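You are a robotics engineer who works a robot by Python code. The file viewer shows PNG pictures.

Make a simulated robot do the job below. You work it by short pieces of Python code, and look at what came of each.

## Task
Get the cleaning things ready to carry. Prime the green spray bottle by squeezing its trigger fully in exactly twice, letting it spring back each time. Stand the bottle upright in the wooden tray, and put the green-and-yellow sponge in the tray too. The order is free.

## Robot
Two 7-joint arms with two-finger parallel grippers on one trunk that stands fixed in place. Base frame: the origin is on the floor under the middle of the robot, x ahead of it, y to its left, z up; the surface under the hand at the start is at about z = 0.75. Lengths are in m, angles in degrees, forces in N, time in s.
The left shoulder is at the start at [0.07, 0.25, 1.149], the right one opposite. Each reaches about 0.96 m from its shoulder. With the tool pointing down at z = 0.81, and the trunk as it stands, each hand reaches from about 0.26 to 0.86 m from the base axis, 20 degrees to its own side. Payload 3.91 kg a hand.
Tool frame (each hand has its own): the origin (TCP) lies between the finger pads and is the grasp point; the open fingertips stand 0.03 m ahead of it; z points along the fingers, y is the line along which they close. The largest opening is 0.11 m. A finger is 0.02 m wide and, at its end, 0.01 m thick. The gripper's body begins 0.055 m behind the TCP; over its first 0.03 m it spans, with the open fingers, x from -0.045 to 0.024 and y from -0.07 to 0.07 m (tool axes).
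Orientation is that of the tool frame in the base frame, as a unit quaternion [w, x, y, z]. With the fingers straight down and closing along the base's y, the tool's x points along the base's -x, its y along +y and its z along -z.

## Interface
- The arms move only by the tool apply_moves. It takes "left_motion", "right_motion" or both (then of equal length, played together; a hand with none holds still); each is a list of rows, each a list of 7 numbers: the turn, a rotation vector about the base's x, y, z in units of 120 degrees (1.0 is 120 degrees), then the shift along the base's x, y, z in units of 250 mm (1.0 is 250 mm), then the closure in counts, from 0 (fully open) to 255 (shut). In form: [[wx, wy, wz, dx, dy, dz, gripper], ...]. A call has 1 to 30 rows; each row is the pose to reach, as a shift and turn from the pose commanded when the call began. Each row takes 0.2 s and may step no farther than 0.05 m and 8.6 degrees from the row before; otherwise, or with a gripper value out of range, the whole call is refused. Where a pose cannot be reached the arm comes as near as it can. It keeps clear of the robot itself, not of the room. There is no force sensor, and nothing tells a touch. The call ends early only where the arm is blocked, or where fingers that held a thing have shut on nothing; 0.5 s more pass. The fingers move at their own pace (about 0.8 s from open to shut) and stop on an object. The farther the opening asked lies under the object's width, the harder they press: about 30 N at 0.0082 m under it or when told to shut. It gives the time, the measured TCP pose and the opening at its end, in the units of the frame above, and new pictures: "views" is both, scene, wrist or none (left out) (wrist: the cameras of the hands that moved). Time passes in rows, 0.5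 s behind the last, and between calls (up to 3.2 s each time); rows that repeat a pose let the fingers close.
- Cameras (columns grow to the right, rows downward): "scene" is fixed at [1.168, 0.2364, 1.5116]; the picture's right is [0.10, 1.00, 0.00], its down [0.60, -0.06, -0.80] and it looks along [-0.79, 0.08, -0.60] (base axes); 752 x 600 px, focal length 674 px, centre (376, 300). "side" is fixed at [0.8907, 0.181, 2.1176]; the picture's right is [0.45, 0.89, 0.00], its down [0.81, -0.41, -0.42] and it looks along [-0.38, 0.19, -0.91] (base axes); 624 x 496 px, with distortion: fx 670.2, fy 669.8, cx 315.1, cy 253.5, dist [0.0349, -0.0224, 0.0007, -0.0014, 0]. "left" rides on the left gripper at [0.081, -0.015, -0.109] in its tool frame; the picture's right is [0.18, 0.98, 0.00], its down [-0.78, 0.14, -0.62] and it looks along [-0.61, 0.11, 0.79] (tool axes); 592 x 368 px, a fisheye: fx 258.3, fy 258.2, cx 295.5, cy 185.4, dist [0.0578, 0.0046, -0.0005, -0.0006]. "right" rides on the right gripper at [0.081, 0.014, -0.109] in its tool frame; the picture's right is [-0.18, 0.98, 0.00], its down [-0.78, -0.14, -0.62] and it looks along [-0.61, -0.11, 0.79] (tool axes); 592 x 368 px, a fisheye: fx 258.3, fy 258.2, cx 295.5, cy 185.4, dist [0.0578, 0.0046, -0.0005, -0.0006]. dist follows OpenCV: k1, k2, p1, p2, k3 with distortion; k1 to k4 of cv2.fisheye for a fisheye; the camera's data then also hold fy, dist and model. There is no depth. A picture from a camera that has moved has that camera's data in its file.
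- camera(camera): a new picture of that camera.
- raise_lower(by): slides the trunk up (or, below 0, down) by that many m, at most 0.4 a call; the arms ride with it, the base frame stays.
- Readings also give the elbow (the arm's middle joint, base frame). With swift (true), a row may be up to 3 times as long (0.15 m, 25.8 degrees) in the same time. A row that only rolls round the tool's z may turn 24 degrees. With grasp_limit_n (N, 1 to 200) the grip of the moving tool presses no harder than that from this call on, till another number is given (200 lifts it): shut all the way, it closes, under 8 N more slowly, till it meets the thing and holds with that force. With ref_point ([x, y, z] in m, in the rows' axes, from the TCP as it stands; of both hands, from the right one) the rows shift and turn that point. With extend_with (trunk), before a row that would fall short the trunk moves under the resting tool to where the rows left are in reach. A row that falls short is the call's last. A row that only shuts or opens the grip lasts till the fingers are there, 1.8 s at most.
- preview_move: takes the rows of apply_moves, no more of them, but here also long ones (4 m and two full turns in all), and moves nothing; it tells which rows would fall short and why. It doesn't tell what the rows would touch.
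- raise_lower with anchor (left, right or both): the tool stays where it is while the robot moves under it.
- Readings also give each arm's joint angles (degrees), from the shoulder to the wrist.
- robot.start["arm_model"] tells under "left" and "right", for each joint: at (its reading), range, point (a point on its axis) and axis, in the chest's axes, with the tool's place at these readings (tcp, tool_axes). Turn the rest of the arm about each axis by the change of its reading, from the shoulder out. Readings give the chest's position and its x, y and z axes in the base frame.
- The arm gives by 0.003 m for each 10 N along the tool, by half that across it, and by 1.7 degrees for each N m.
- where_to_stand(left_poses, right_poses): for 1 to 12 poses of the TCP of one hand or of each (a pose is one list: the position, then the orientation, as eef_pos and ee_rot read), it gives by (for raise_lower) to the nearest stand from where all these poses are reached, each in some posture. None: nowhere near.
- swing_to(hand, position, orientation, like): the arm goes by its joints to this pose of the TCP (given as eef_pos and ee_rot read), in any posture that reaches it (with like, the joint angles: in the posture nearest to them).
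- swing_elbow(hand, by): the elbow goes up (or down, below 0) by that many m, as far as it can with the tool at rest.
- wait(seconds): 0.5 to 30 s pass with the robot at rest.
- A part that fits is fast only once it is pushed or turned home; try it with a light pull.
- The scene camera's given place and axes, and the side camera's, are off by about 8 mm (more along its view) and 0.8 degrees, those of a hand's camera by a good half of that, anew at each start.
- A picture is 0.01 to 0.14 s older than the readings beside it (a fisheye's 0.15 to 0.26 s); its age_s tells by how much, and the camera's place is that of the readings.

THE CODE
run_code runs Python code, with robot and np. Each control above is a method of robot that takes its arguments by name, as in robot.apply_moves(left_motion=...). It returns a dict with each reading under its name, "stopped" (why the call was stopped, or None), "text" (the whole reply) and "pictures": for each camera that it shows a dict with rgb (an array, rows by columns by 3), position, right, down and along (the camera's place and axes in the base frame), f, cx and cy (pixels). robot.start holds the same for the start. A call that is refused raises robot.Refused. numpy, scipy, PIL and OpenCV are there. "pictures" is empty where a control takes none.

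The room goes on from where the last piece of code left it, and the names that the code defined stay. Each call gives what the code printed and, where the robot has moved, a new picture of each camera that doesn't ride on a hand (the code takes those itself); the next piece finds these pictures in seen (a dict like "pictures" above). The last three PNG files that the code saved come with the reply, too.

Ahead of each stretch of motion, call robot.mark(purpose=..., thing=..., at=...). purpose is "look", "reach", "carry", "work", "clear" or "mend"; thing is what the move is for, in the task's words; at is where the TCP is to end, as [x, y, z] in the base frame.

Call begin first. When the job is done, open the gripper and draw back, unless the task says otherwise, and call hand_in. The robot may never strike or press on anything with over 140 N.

Request:
begin()

```text
The code runs in /workdir/runs/start0.
time: 0.0
left_eef_pos: [0.3768, 0.5681, 1.1066]
left_ee_rot: [-0.001, 0.0, 1.0, -0.001]
left_finger_gap: 0.1099
left_joint angles: [-60.8, 83.9, 87.4, 112.2, 97.5, -115.4, 17.9]
left_elbow: [0.05, 0.6521, 1.1379]
right_eef_pos: [0.627, 0.0029, 1.1545]
right_ee_rot: [-0.001, 0.0, 1.0, -0.001]
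right_finger_gap: 0.11
right_joint angles: [97.5, 10.4, -70.5, 74.4, -88.4, 111.9, -114.4]
right_elbow: [0.4607, -0.3055, 1.2068]
trunk travel left (down, up): [-0.584, 0.356]
chest position: [0.003, 0.0024, 1.1478]
chest axes: [[1.0, 0.0004, -0.0033], [-0.0004, 1.0, -0.002], [0.0033, 0.002, 1.0]]
at 0 s; pictures: scene, side
```

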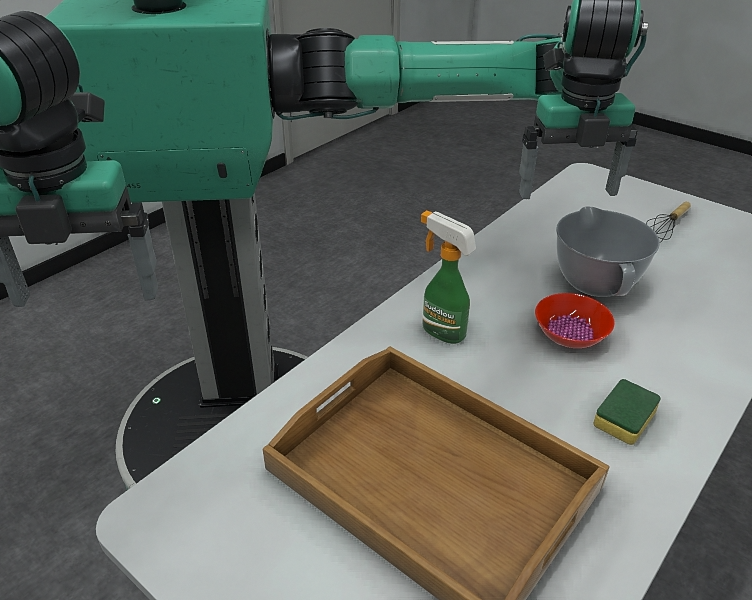

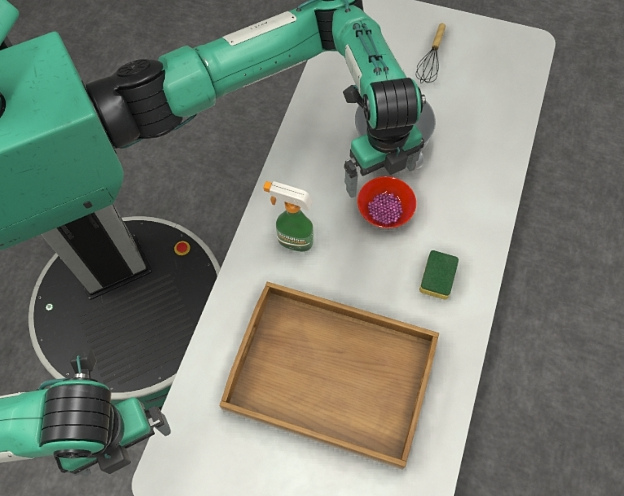

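```python
import numpy as np, cv2, json
from PIL import Image
S=robot.start
print(S.keys())
for k,v in S.items():
    if k not in('pictures','text'): print(k,v)
for k,p in S['pictures'].items():
    print(k,{a:b for a,b in p.items() if a!='rgb'})
P={}
for c in ['scene','side','left','right']:
    r=robot.camera(camera=c)
    P[c]=r['pictures'][c]
    print(c,{a:b for a,b in P[c].items() if a!='rgb'})
    Image.fromarray(P[c]['rgb']).save(f'{c}0.png')
```

```text
dict_keys(['stopped', 'text', 'time', 'left_eef_pos', 'left_ee_rot', 'left_finger_gap', 'left_joint angles', 'left_elbow', 'right_eef_pos', 'right_ee_rot', 'right_finger_gap', 'right_joint angles', 'right_elbow', 'trunk travel left (down, up)', 'chest position', 'chest axes', 'pictures', 'arm_model'])
stopped None
time 0.0
left_eef_pos [0.3768, 0.5681, 1.1066]
left_ee_rot [-0.001, 0.0, 1.0, -0.001]
left_finger_gap 0.1099
left_joint angles [-60.8, 83.9, 87.4, 112.2, 97.5, -115.4, 17.9]
left_elbow [0.05, 0.6521, 1.1379]
right_eef_pos [0.627, 0.0029, 1.1545]
right_ee_rot [-0.001, 0.0, 1.0, -0.001]
right_finger_gap 0.11
right_joint angles [97.5, 10.4, -70.5, 74.4, -88.4, 111.9, -114.4]
right_elbow [0.4607, -0.3055, 1.2068]
trunk travel left (down, up) [-0.584, 0.356]
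chest position [0.003, 0.0024, 1.1478]
chest axes [[1.0, 0.0004, -0.0033], [-0.0004, 1.0, -0.002], [0.0033, 0.002, 1.0]]
arm_model {'left': {'at': [-60.83, 83.87, 87.4, 112.24, 97.55, -115.43, 17.88], 'range': [[-66.0, 170.0], [-23.0, 147.0], [-147.0, 147.0], [2.0, 144.0], [-164.0, 164.0], [-115.0, 115.0], [-172.0, 172.0]], 'point': [[0.0662, 0.1721, 0.0009], [0.0662, 0.2477, 0.001], [0.0551, 0.3671, -0.005], [0.0468, 0.6476, -0.0102], [0.1533, 0.6338, 0.0436], [0.3689, 0.5638, 0.1526], [0.3692, 0.5639, 0.0976]], 'axis': [[0.0, -1.0, -0.002], [0.4902, 0.0017, -0.8716], [0.093, -0.9944, 0.0504], [0.4504, -0.0031, -0.8928], [-0.8571, 0.2785, -0.4334], [-0.3069, -0.9517, -0.0045], [-0.0056, -0.0029, 1.0]], 'slides': [False, False, False, False, False, False, False], 'tcp': [0.37, 0.5643, -0.0374], 'tool_axes': [[-1.0, -0.0001, -0.0056], [-0.0002, 1.0, 0.0029], [0.0056, 0.0029, -1.0]]}, 'right': {'at': [97.47, 10.39, -70.53, 74.4, -88.36, 111.86, -114.44], 'range': [[-66.0, 170.0], [-23.0, 147.0], [-147.0, 147.0], [2.0, 144.0], [-164.0, 164.0], [-115.0, 115.0], [-172.0, 172.0]], 'point': [[0.0662, -0.1767, 0.0002], [0.0662, -0.2523, 0.0001], [0.1832, -0.2739, 0.0157], [0.4587, -0.306, 0.0594], [0.522, -0.2145, 0.1047], [0.618, -0.0022, 0.1995], [0.6183, -0.002, 0.1445]], 'axis': [[0.0, -1.0, -0.002], [0.1332, 0.002, -0.9911], [0.9748, -0.1806, 0.1307], [-0.1852, -0.3296, 0.9258], [0.3817, 0.844, 0.3769], [-0.9105, 0.4135, -0.0039], [0.0056, 0.0029, -1.0]], 'slides': [False, False, False, False, False, False, False], 'tcp': [0.6191, -0.0016, 0.0095], 'tool_axes': [[-1.0, -0.0003, -0.0056], [-0.0003, 1.0, 0.0029], [0.0056, 0.0029, -1.0]]}}
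scene {'position': array([1.168 , 0.2364, 1.5116]), 'right': array([0.0973, 0.9953, 0.    ]), 'down': array([ 0.6001, -0.0586, -0.7978]), 'along': array([-0.794 ,  0.0776, -0.6029]), 'f': 674.1, 'cx': 376.0, 'cy': 300.0, 'age_s': 0.029}
right {'position': array([0.546, 0.018, 1.263]), 'right': array([ 1.774e-01,  9.841e-01, -7.000e-04]), 'down': array([ 0.777 , -0.1397,  0.6139]), 'along': array([ 0.604 , -0.1095, -0.7894]), 'f': 258.3, 'cx': 295.5, 'cy': 185.4, 'fy': 258.2, 'dist': array([ 0.0578,  0.0046, -0.0005, -0.0006]), 'model': 'fisheye', 'age_s': 0.2}
left {'position': array([0.2966, 0.5547, 1.2165]), 'right': array([-0.1781,  0.984 , -0.0016]), 'down': array([0.7756, 0.1414, 0.6151]), 'along': array([ 0.6056,  0.1083, -0.7884]), 'f': 258.3, 'cx': 295.5, 'cy': 185.4, 'fy': 258.2, 'dist': array([ 0.0578,  0.0046, -0.0005, -0.0006]), 'model': 'fisheye', 'age_s': 0.204}
side {'position': array([0.8907, 0.181 , 2.1176]), 'right': array([0.4492, 0.8934, 0.    ]), 'down': array([ 0.8093, -0.4069, -0.4236]), 'along': array([-0.3785,  0.1903, -0.9058]), 'f': 670.2, 'cx': 315.1, 'cy': 253.5, 'fy': 669.8, 'dist': array([ 0.0349, -0.0224,  0.0007, -0.0014,  0.    ]), 'model': 'radial', 'age_s': 0.022}
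scene {'position': array([1.168 , 0.2364, 1.5116]), 'right': array([0.0973, 0.9953, 0.    ]), 'down': array([ 0.6001, -0.0586, -0.7978]), 'along': array([-0.794 ,  0.0776, -0.6029]), 'f': 674.1, 'cx': 376.0, 'cy': 300.0, 'age_s': 0.029}
side {'position': array([0.8907, 0.181 , 2.1176]), 'right': array([0.4492, 0.8934, 0.    ]), 'down': array([ 0.8093, -0.4069, -0.4236]), 'along': array([-0.3785,  0.1903, -0.9058]), 'f': 670.2, 'cx': 315.1, 'cy': 253.5, 'fy': 669.8, 'dist': array([ 0.0349, -0.0224,  0.0007, -0.0014,  0.    ]), 'model': 'radial', 'age_s': 0.022}
left {'position': array([0.2966, 0.5547, 1.2165]), 'right': array([-0.1781,  0.984 , -0.0016]), 'down': array([0.7756, 0.1414, 0.6151]), 'along': array([ 0.6056,  0.1083, -0.7884]), 'f': 258.3, 'cx': 295.5, 'cy': 185.4, 'fy': 258.2, 'dist': array([ 0.0578,  0.0046, -0.0005, -0.0006]), 'model': 'fisheye', 'age_s': 0.204}
right {'position': array([0.546, 0.018, 1.263]), 'right': array([ 1.774e-01,  9.841e-01, -7.000e-04]), 'down': array([ 0.777 , -0.1397,  0.6139]), 'along': array([ 0.604 , -0.1095, -0.7894]), 'f': 258.3, 'cx': 295.5, 'cy': 185.4, 'fy': 258.2, 'dist': array([ 0.0578,  0.0046, -0.0005, -0.0006]), 'model': 'fisheye', 'age_s': 0.2}
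at 0 s; pictures: side0.png, left0.png, right0.png
```

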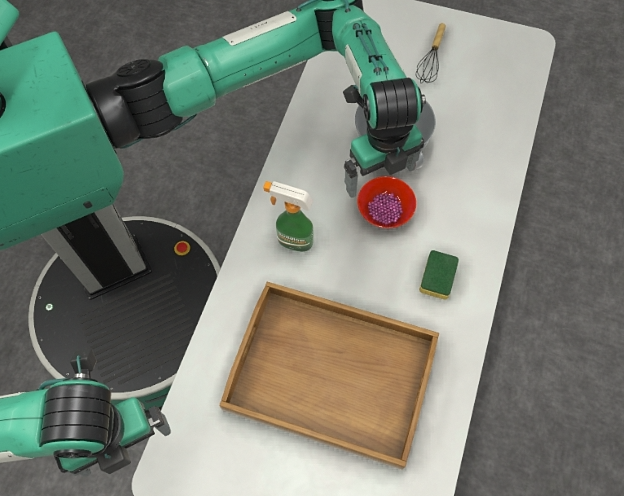

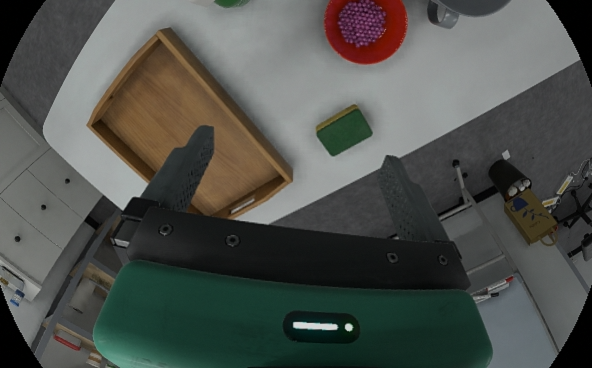

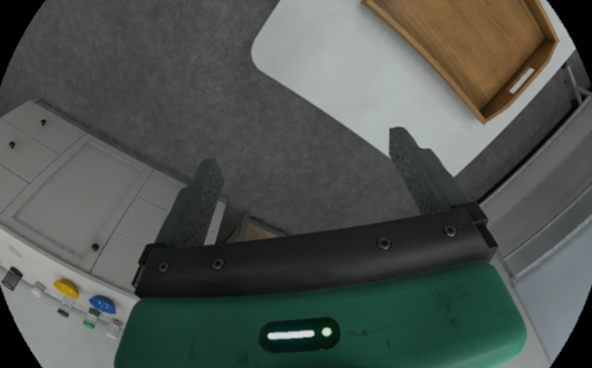

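```python
def crop(p,x0,y0,x1,y1,s,name,grid=10):
    im=Image.fromarray(p['rgb'][y0:y1,x0:x1]).resize(((x1-x0)*s,(y1-y0)*s),Image.BICUBIC)
    a=np.array(im).copy()
    if grid:
        for x in range((x0//grid+1)*grid,x1,grid):
            X=int((x-x0+0.5)*s); cv2.line(a,(X,0),(X,8),(255,0,0),1); cv2.putText(a,str(x),(X-12,20),0,0.35,(255,0,0),1)
            for y in range((y0//grid+1)*grid,y1,grid):
                cv2.circle(a,(X,int((y-y0+0.5)*s)),1,(0,80,255),-1)
        for y in range((y0//grid+1)*grid,y1,grid):
            Y=int((y-y0+0.5)*s); cv2.line(a,(0,Y),(8,Y),(255,0,0),1); cv2.putText(a,str(y),(10,Y+4),0,0.35,(255,0,0),1)
    Image.fromarray(a).save(name)
def avg(c,n=8):
    ps=[robot.camera(camera=c)['pictures'][c] for i in range(n)]
    p=dict(ps[-1]); p['rgb']=np.mean([q['rgb'].astype(float) for q in ps],0).round().astype(np.uint8); return p
for c in P: P[c]=avg(c)
crop(P['scene'],400,195,500,355,7,'a.png')
crop(P['side'],250,170,330,260,10,'b.png')
```

```text
at 0 s; pictures: a.png, b.png
```

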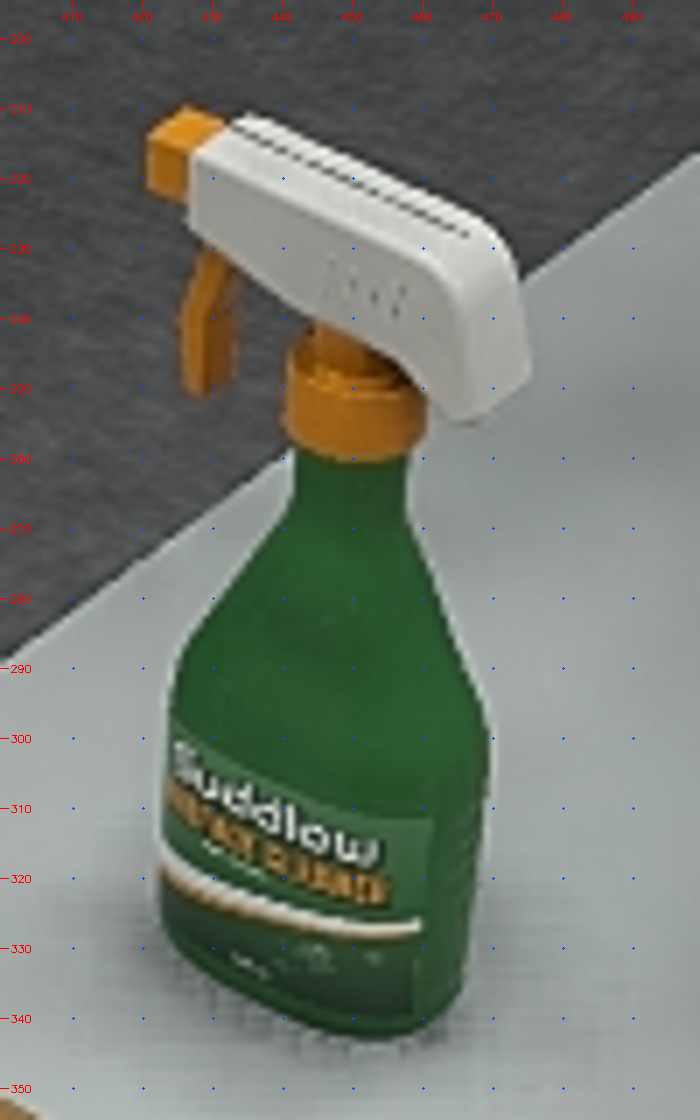

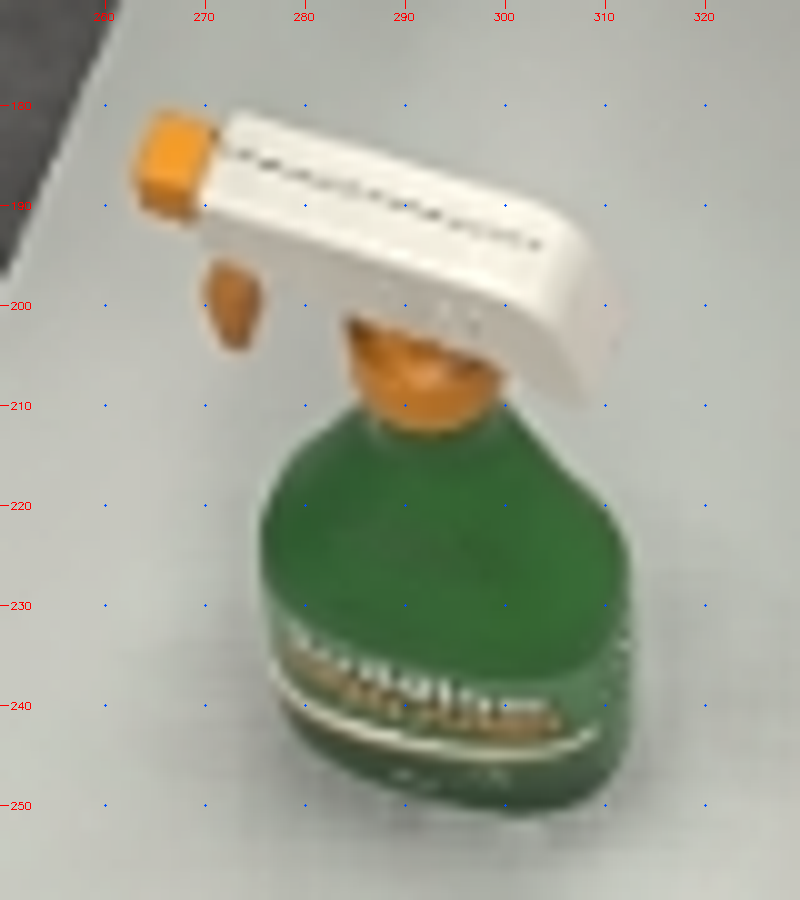

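```python
from scipy.spatial.transform import Rotation as Rot
def camR(p): return np.stack([p['right'],p['down'],p['along']],1)
def K(p): return np.array([[p['f'],0,p['cx']],[0,p.get('fy',p['f']),p['cy']],[0,0,1.]])
def ray(p,u,v):
    pt=np.array([[[u,v]]],float)
    m=p.get('model')
    if m=='fisheye': n=cv2.fisheye.undistortPoints(pt,K(p),np.array(p['dist']))[0,0]
    elif m=='radial': n=cv2.undistortPoints(pt,K(p),np.array(p['dist']))[0,0]
    else: n=[(u-p['cx'])/p['f'],(v-p['cy'])/p['f']]
    d=camR(p)@np.array([n[0],n[1],1.]); return d/np.linalg.norm(d)
def proj(p,X):
    X=np.atleast_2d(np.array(X,float)); c=(X-p['position'])@camR(p); m=p.get('model')
    if m=='fisheye':
        r=np.hypot(c[:,0],c[:,1])+1e-12; th=np.arctan2(r,c[:,2]); k=p['dist']
        td=th*(1+k[0]*th**2+k[1]*th**4+k[2]*th**6+k[3]*th**8)
        return np.stack([p['cx']+p['f']*td*c[:,0]/r,p['cy']+p['fy']*td*c[:,1]/r],1)
    d=np.array(p['dist']) if m=='radial' else np.zeros(5)
    return cv2.projectPoints(c,np.zeros(3),np.zeros(3),K(p),d)[0][:,0]
def onz(p,u,v,z):
    d=ray(p,u,v); return p['position']+d*(z-p['position'][2])/d[2]
def tri(obs):
    A=np.zeros((3,3));b=np.zeros(3)
    for p,(u,v) in obs:
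        d=ray(p,u,v);M=np.eye(3)-np.outer(d,d);A+=M;b+=M@p['position']
    X=np.linalg.solve(A,b)
    return X,[ (proj(p,X)[0]-uv).round(1) for p,uv in obs]
np.set_printoptions(precision=4,suppress=True)
crop(P['scene'],250,335,680,600,3,'a.png',20)
crop(P['side'],210,240,470,480,4,'b.png',20)
crop(P['left'],70,0,420,240,4,'c.png',20)
```

```text
at 0 s; pictures: a.png, b.png, c.png
```

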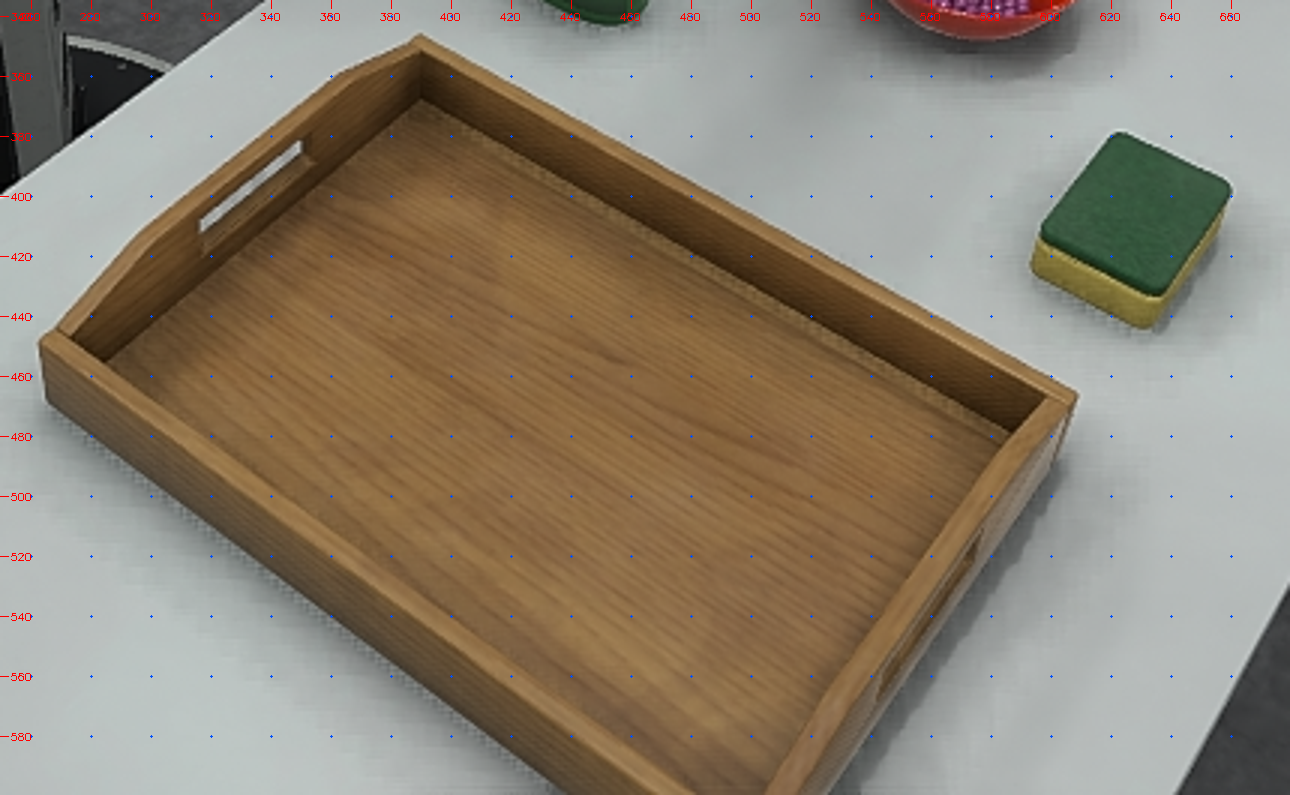

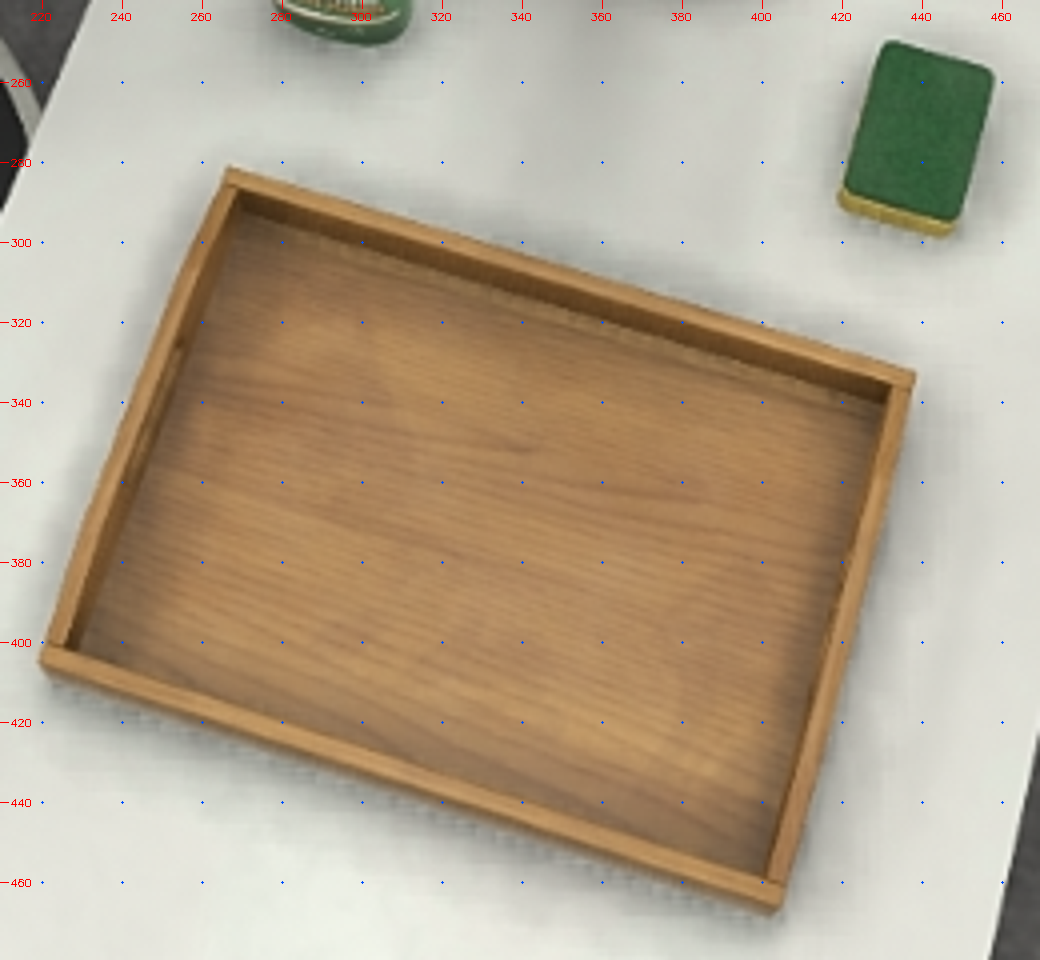

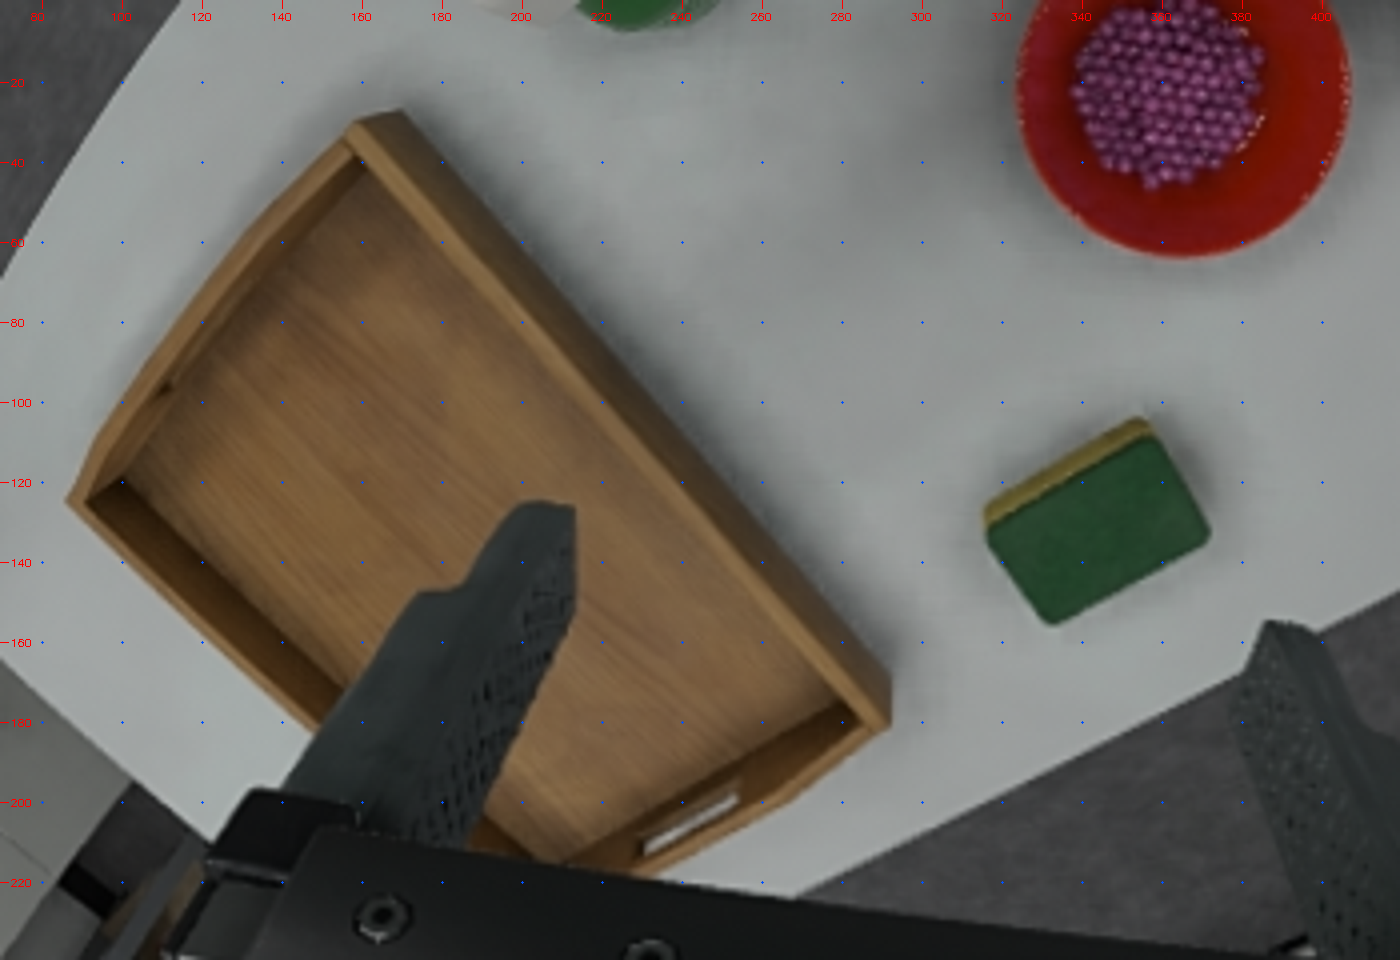

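```python
def q2R(q): return Rot.from_quat([q[1],q[2],q[3],q[0]]).as_matrix()
def R2q(R):
    x,y,z,w=Rot.from_matrix(R).as_quat(); return [float(w),float(x),float(y),float(z)]
for h in ['left','right']:
    T=np.array(S[h+'_eef_pos']);R=q2R(S[h+'_ee_rot'])
    for s in(-1,1):
        X=T+R@np.array([0,s*0.060,0.03])
        print(h,s,X,proj(P['scene'],X),proj(P['side'],X),proj(P[h],X))
crop(P['scene'],500,110,660,210,7,'a.png',10)
crop(P['scene'],0,200,180,320,6,'b.png',10)
crop(P['side'],330,130,440,210,9,'c.png',10)
```

```text
left -1 [0.3767 0.508  1.0767] [[519.0051 193.6516]] [[349.3448 193.1388]] [[199.5517 136.7433]]
left 1 [0.3767 0.628  1.0765] [[604.9557 189.7367]] [[407.4979 167.5458]] [[382.4904 165.0522]]
right -1 [ 0.6269 -0.0572  1.1246] [[ 12.8766 301.3112]] [[ 80.2922 468.8254]] [[206.2607 168.0698]]
right 1 [0.6269 0.0628 1.1244] [[142.1056 294.1933]] [[160.5444 429.4706]] [[389.6619 139.6528]]
at 0 s; pictures: a.png, b.png, c.png
```

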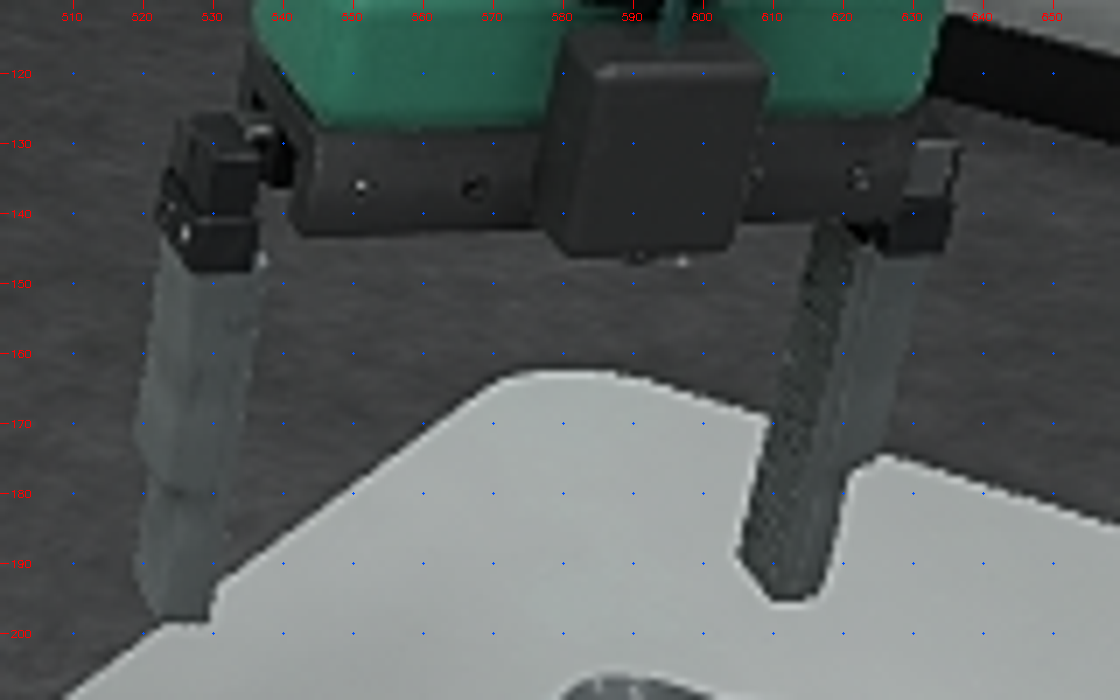

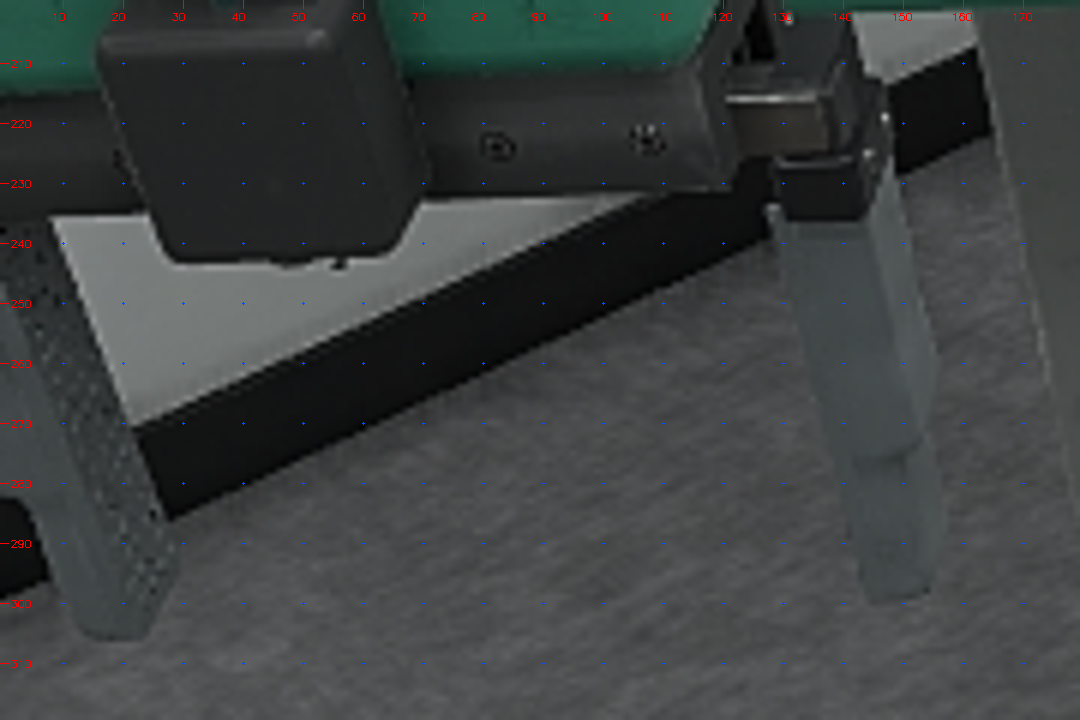

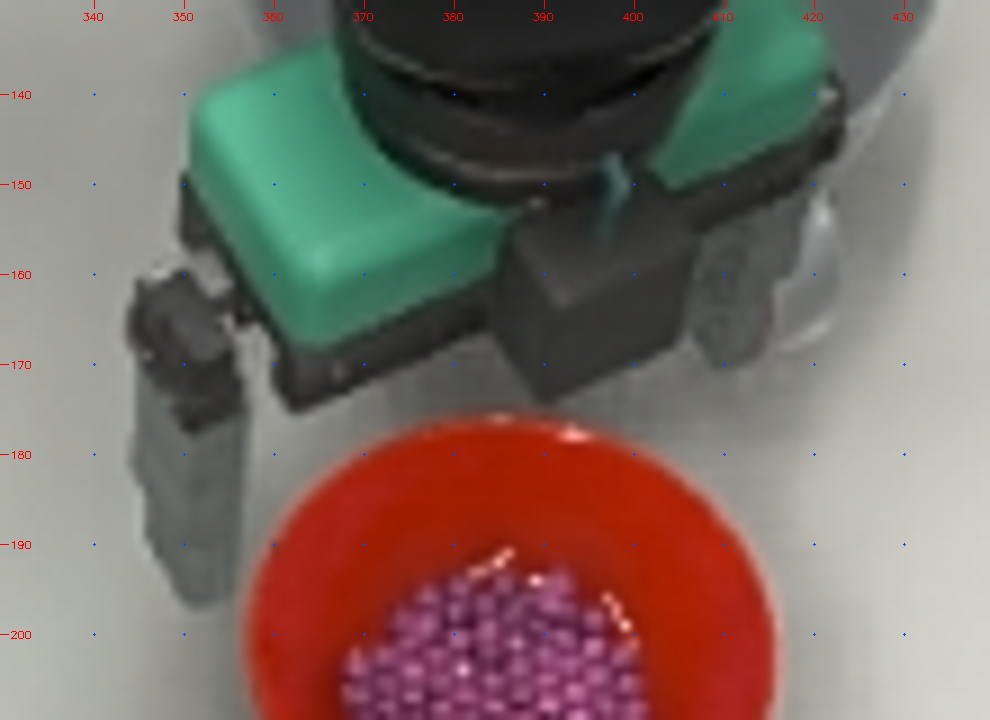

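```python
def patches(items,name,h=10,s=12,cols=5):
    tiles=[]
    for p,(u,v),lab in items:
        M=np.array([[s,0,-(u)*s+h*s],[0,s,-(v)*s+h*s]],float)
        t=cv2.warpAffine(p['rgb'],M,(2*h*s,2*h*s),flags=cv2.INTER_CUBIC)
        cv2.drawMarker(t,(h*s,h*s),(255,0,0),cv2.MARKER_CROSS,s*2,1)
        cv2.putText(t,f'{lab} {u:.1f},{v:.1f}',(3,12),0,0.45,(255,255,0),1)
        cv2.rectangle(t,(0,0),(2*h*s-1,2*h*s-1),(0,0,0),1)
        tiles.append(t)
    while len(tiles)%cols: tiles.append(np.zeros_like(tiles[0]))
    Image.fromarray(np.vstack([np.hstack(tiles[i:i+cols]) for i in range(0,len(tiles),cols)])).save(name)
OB={'A':{'scene':(389.5,346),'side':(266.7,281.3),'left':(155.8,30.5)},
'B':{'scene':(609,466.3),'side':(438.5,332.7),'left':(292,181),'right':(558.5,41)},
'C':{'scene':(262.7,449),'side':(219.3,405),'left':(86,124.5),'right':(363,1)},
'D':{'side':(404.5,465.5),'right':(484,124)},
'Ai':{'scene':(390.3,367.5),'side':(269.5,293.5),'left':(161.5,42)},
'h1':{'scene':(427,216),'side':(269.5,189.8)},
'h2':{'scene':(435,210.5),'side':(273,180.3)},
'tt':{'scene':(427.5,251),'side':(273,204.5)},
}
patches([(P[c],uv,k+' '+c) for k in OB for c,uv in OB[k].items()],'a.png',cols=6)
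TIP={('left',-1):{'scene':(526,198.3),'side':(352.5,196.8),'left':(206.5,125)},
('left',1):{'scene':(612.5,195.5),'side':(410.5,170.3),'left':(392,155)},
('right',-1):{'scene':(18.8,305.8),'right':(209,159)},
('right',1):{'scene':(149.3,299.5),'side':(166,434),'right':(397,127)}}
patches([(P[c],uv,str(k[1])+' '+c) for k in TIP for c,uv in TIP[k].items()],'b.png',h=15,s=8,cols=6)
```

```text
at 0 s; pictures: a.png, b.png
```

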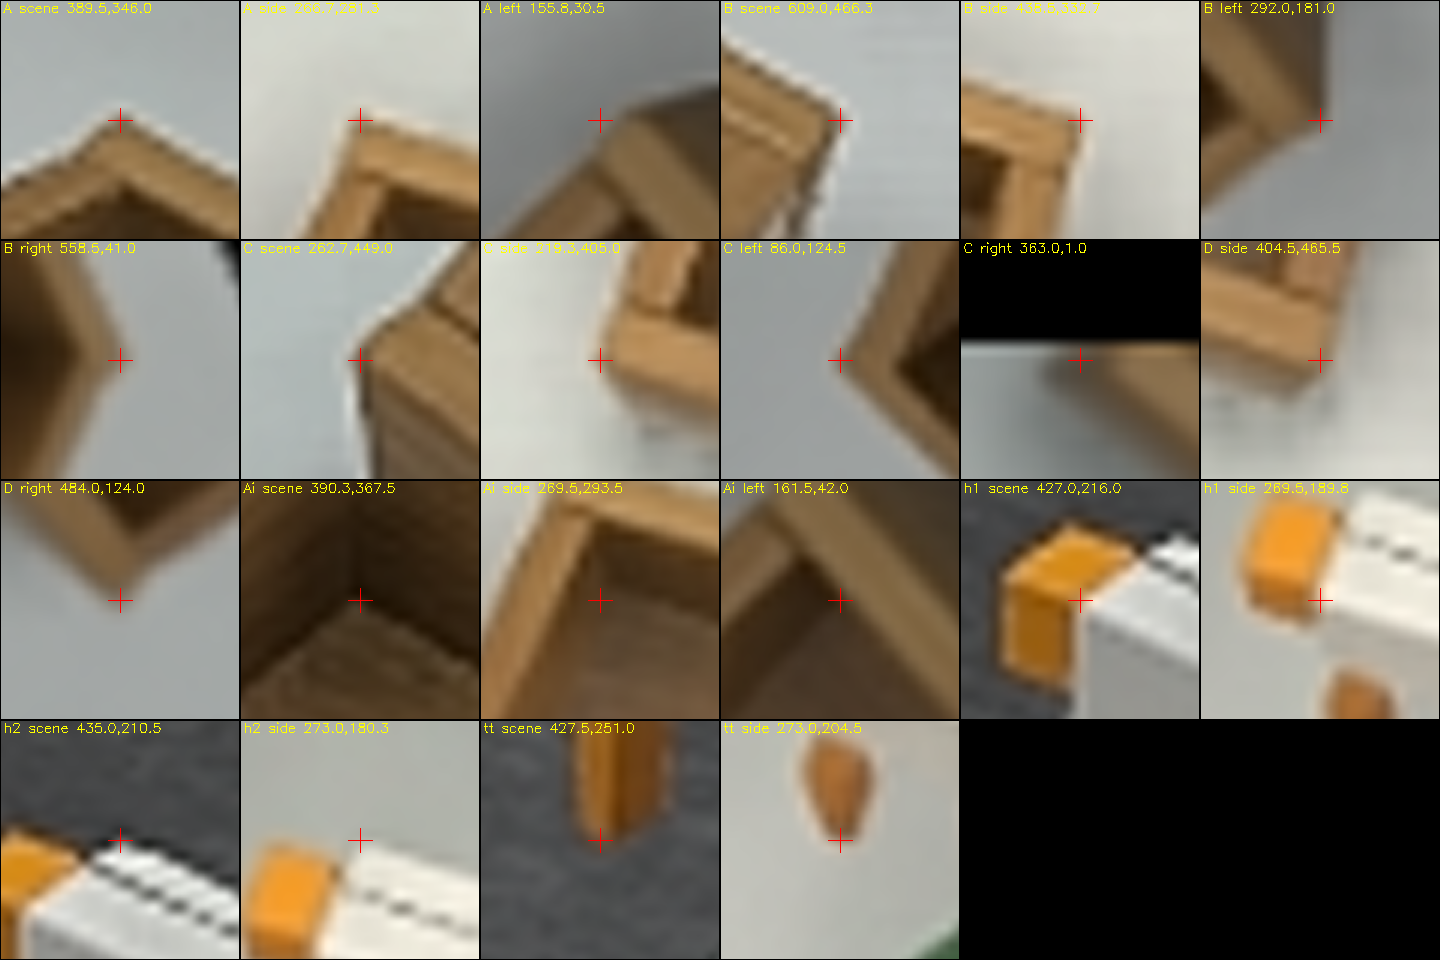

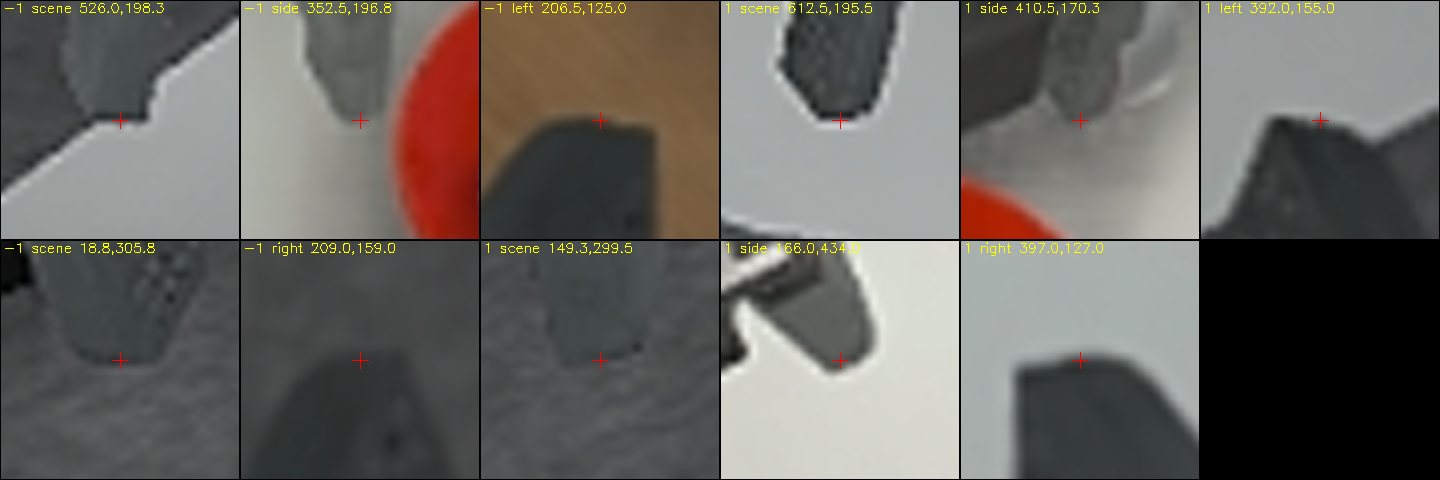

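```python
from scipy.optimize import least_squares
OB['A']['left']=(158.2,29.8); del OB['C']['right']; del OB['Ai']['left']; OB['Ai']['side']=(269.2,291.3); OB['Ai']['scene']=(390.3,367.2)
OB['h1']['scene']=(427.3,216.3);OB['h2']['side']=(273,180.6);OB['h2']['scene']=(435,210.8)
cams=['scene','side','left','right']
def corr(p,d):
    q=dict(p);R=camR(p);U,_,Vt=np.linalg.svd(R);R=U@Vt
    q['position']=p['position']+R@d[3:];R2=R@Rot.from_rotvec(d[:3]).as_matrix()
    q['right'],q['down'],q['along']=R2.T;return q
names=list(OB)
X0=np.array([tri([(P[c],uv) for c,uv in OB[k].items()])[0] for k in names]);print(X0)
def res(x):
    D={c:x[6*i:6*i+6] for i,c in enumerate(cams)};Q={c:corr(P[c],D[c]) for c in cams}
    w=x[24];X=dict(zip(names,x[25:].reshape(-1,3)));r=[]
    for c in cams:
        k=1 if c in('scene','side') else .55
        r+=list(D[c][:3]/np.radians(.5*k))+list(D[c][3:]/(k*np.array([.005,.005,.009])))
    r.append((w-.005)/.002)
    for k in names:
        for c,uv in OB[k].items(): r+=list((proj(Q[c],X[k])[0]-uv)/.5)
    for (h,s),o in TIP.items():
        T=np.array(S[h+'_eef_pos']);R=q2R(S[h+'_ee_rot'])
        for c,uv in o.items():
            r+=list((proj(Q[c],T+R@np.array([w if c==h else -w,s*.0595,.03]))[0]-uv)/(1.3 if c==h else .8))
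    zs=[X[k][2] for k in 'ABCD'];r+=list((zs-np.mean(zs))/.0005)
    r+=list((X['A']+X['D']-X['B']-X['C'])/.001)
    r.append((X['h1'][2]-X['h2'][2])/.001)
    return np.array(r)
sol=least_squares(res,np.r_[np.zeros(24),.005,X0.ravel()],x_scale=.01)
print(sol.cost,res(sol.x).round(1));x=sol.x
DC={c:x[6*i:6*i+6] for i,c in enumerate(cams)};Q={c:corr(P[c],DC[c]) for c in cams}
print(DC,x[24]);XX=dict(zip(names,x[25:].reshape(-1,3)));print(XX)
cov=np.linalg.inv(sol.jac.T@sol.jac);print(np.sqrt(np.diag(cov))[25:].reshape(-1,3))
```

```text
[[0.3485 0.338  0.7934]
 [0.6138 0.6049 0.7869]
 [0.5435 0.1427 0.7898]
 [0.8109 0.4112 0.7851]
 [0.3586 0.3378 0.757 ]
 [0.2483 0.4057 0.9733]
 [0.2324 0.4208 0.9734]
 [0.2455 0.41   0.906 ]]
17.561992678827096 [-0.5 -0.2 -0.8 -1.1 -0.9 -0.3 -0.1 -0.5  0.9  0.3  0.  -0.6 -0.2 -0.9
 -0.5 -1.   0.  -0.4  0.6  1.1  1.6 -2.   0.1 -0.   1.7 -0.2  1.1 -0.3
  0.4  0.4 -0.7 -0.2 -0.2 -0.4  0.4  0.6  0.2  0.9  0.2  0.7 -0.1 -0.3
 -0.3 -0.9  0.7 -0.1  0.3 -0.1 -0.1 -0.7  0.1  0.9 -0.4  0.1 -0.1 -0.1
  0.1  0.3  0.  -0.3  0.1  0.1 -0.  -0.1  0.1  0.8 -0.1  0.8 -1.   0.3
  0.  -0.3 -0.8  0.  -0.2 -1.1 -0.1  0.8 -0.1 -0.1 -0.6 -1.5 -0.1  0.5
  0.3 -1.   0.5  0.5 -0.2 -0.2 -0.1 -0.2  0.3  0.4 -0. ]
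{'scene': array([-0.0046, -0.0014, -0.0074, -0.0057, -0.0045, -0.003 ]), 'side': array([-0.0008, -0.0042,  0.0076,  0.0016,  0.0001, -0.0053]), 'left': array([-0.0008, -0.0045, -0.0022, -0.0029,  0.    , -0.002 ]), 'right': array([ 0.0026,  0.0051,  0.0076, -0.0056,  0.0003, -0.    ])} 0.008317022280397513
{'A': array([0.3477, 0.3318, 0.7924]), 'B': array([0.6143, 0.5994, 0.7921]), 'C': array([0.5439, 0.1361, 0.7921]), 'D': array([0.8102, 0.4041, 0.7921]), 'Ai': array([0.3557, 0.3325, 0.754 ]), 'h1': array([0.2469, 0.4002, 0.9738]), 'h2': array([0.2309, 0.4153, 0.9738]), 'tt': array([0.2438, 0.4045, 0.9057])}
[[0.0013 0.0009 0.0018]
 [0.001  0.0012 0.0018]
 [0.0013 0.0009 0.0019]
 [0.0012 0.0013 0.0019]
 [0.0026 0.0011 0.0035]
 [0.0022 0.001  0.0022]
 [0.0022 0.001  0.0022]
 [0.0026 0.0011 0.0028]]
at 0 s; pictures: none, as the robot has not moved
```

```python
def sc(x,y): return (400+x/7-.5,195+y/7-.5)
def sd(x,y): return (250+x/10-.5,170+y/10-.5)
for c,f,a,b in[('scene',sc,(228,125),(472,236)),('side',sd,(222,150),(543,247)),('side',sd,(235,110),(545,201)),('side',sd,(203,207),(520,300)),('scene',sc,(262,116),(480,213))]:
    A=onz(Q[c],*f(*a),.974);B=onz(Q[c],*f(*b),.974);print(c,A,B,np.degrees(np.arctan2(*(B-A)[[1,0]])))
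print(tri([(Q['scene'],sc(472,236)),(Q['side'],sd(543,247))]))
print('collar bottom centre',tri([(Q['scene'],sc(354,420)),(Q['side'],sd(427,365))]))
for c,f,pts in[('scene',sc,[(160,915),(200,975),(280,1018),(370,1040),(440,1022),(462,990)]),('side',sd,[(280,720),(330,765),(430,803),(520,815),(590,803),(625,760)])]:
    for a in pts: print(c,onz(Q[c],*f(*a),.751))
```

```text
scene [0.2357 0.4095 0.974 ] [0.2884 0.4556 0.974 ] 41.1499407135167
side [0.238  0.4094 0.974 ] [0.287  0.4562 0.974 ] 43.68858051499703
side [0.2309 0.4157 0.974 ] [0.2778 0.4612 0.974 ] 44.13612269217805
side [0.2481 0.4004 0.974 ] [0.2957 0.4468 0.974 ] 44.28028236683066
scene [0.2323 0.418  0.974 ] [0.2789 0.4593 0.974 ] 41.58401781777095
(array([0.2863, 0.4563, 0.9727]), [array([ 0.1, -0. ]), array([-0.1,  0. ])])
collar bottom centre (array([0.2693, 0.4369, 0.9138]), [array([-0.1,  0. ]), array([ 0., -0.])])
scene [0.2487 0.4024 0.751 ]
scene [0.273 0.409 0.751]
scene [0.2911 0.4263 0.751 ]
scene [0.3012 0.4471 0.751 ]
scene [0.296  0.4656 0.751 ]
scene [0.2844 0.4735 0.751 ]
side [0.2528 0.4007 0.751 ]
side [0.2683 0.4059 0.751 ]
side [0.2872 0.4219 0.751 ]
side [0.2992 0.4387 0.751 ]
side [0.3037 0.4541 0.751 ]
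side [0.2977 0.4661 0.751 ]
at 0 s; pictures: none, as the robot has not moved
```

```python
B0=np.array([0.268,0.4385,0]);psi=np.radians(43.5)
U=np.array([np.cos(psi),np.sin(psi),0]) # toward the back of the head
V=np.array([-U[1],U[0],0]);Z=np.array([0,0,1.])
def rect(p,O,a,b,ar,br,name=None,res=.0002,g=.01):
    aa=np.arange(ar[0],ar[1],res);bb=np.arange(br[1],br[0],-res)
    A,B=np.meshgrid(aa,bb);X=O+A[...,None]*a+B[...,None]*b
    uv=proj(p,X.reshape(-1,3)).reshape(*A.shape,2).astype(np.float32)
    im=cv2.remap(p['rgb'],uv[...,0],uv[...,1],cv2.INTER_CUBIC)
    for s in np.arange(np.ceil(ar[0]/g)*g,ar[1],g):
        x=int((s-ar[0])/res);cv2.putText(im,f'{s*1000:.0f}',(x-10,12),0,.35,(255,0,0),1)
        for t in np.arange(np.ceil(br[0]/g)*g,br[1],g):
            y=int((br[1]-t)/res);cv2.circle(im,(x,y),1,(0,80,255),-1);cv2.putText(im,f'{t*1000:.0f}',(2,y+4),0,.35,(255,0,0),1)
    if name: Image.fromarray(im).save(name)
    return im
a=rect(Q['scene'],B0,U,Z,(-.08,.07),(.73,1.0),res=.0003)
b=rect(Q['scene'],B0-V*.012,U,Z,(-.08,.07),(.73,1.0),res=.0003)
Image.fromarray(np.hstack([a,b])).save('a.png')
a=rect(Q['scene'],B0-V*.005,U,Z,(-.08,.06),(.87,1.0),res=.0002)
b=rect(Q['scene'],B0-V*.012,U,Z,(-.08,.06),(.87,1.0),res=.0002)
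Image.fromarray(np.hstack([a,b])).save('b.png')
_=rect(Q['side'],np.array([0,0,.75]),np.array([1.,0,0]),np.array([0,1.,0]),(-.3,1.0),(-.2,1.2),'c.png',res=.0015,g=.1)
```

```text
at 0 s; pictures: a.png, b.png, c.png
```

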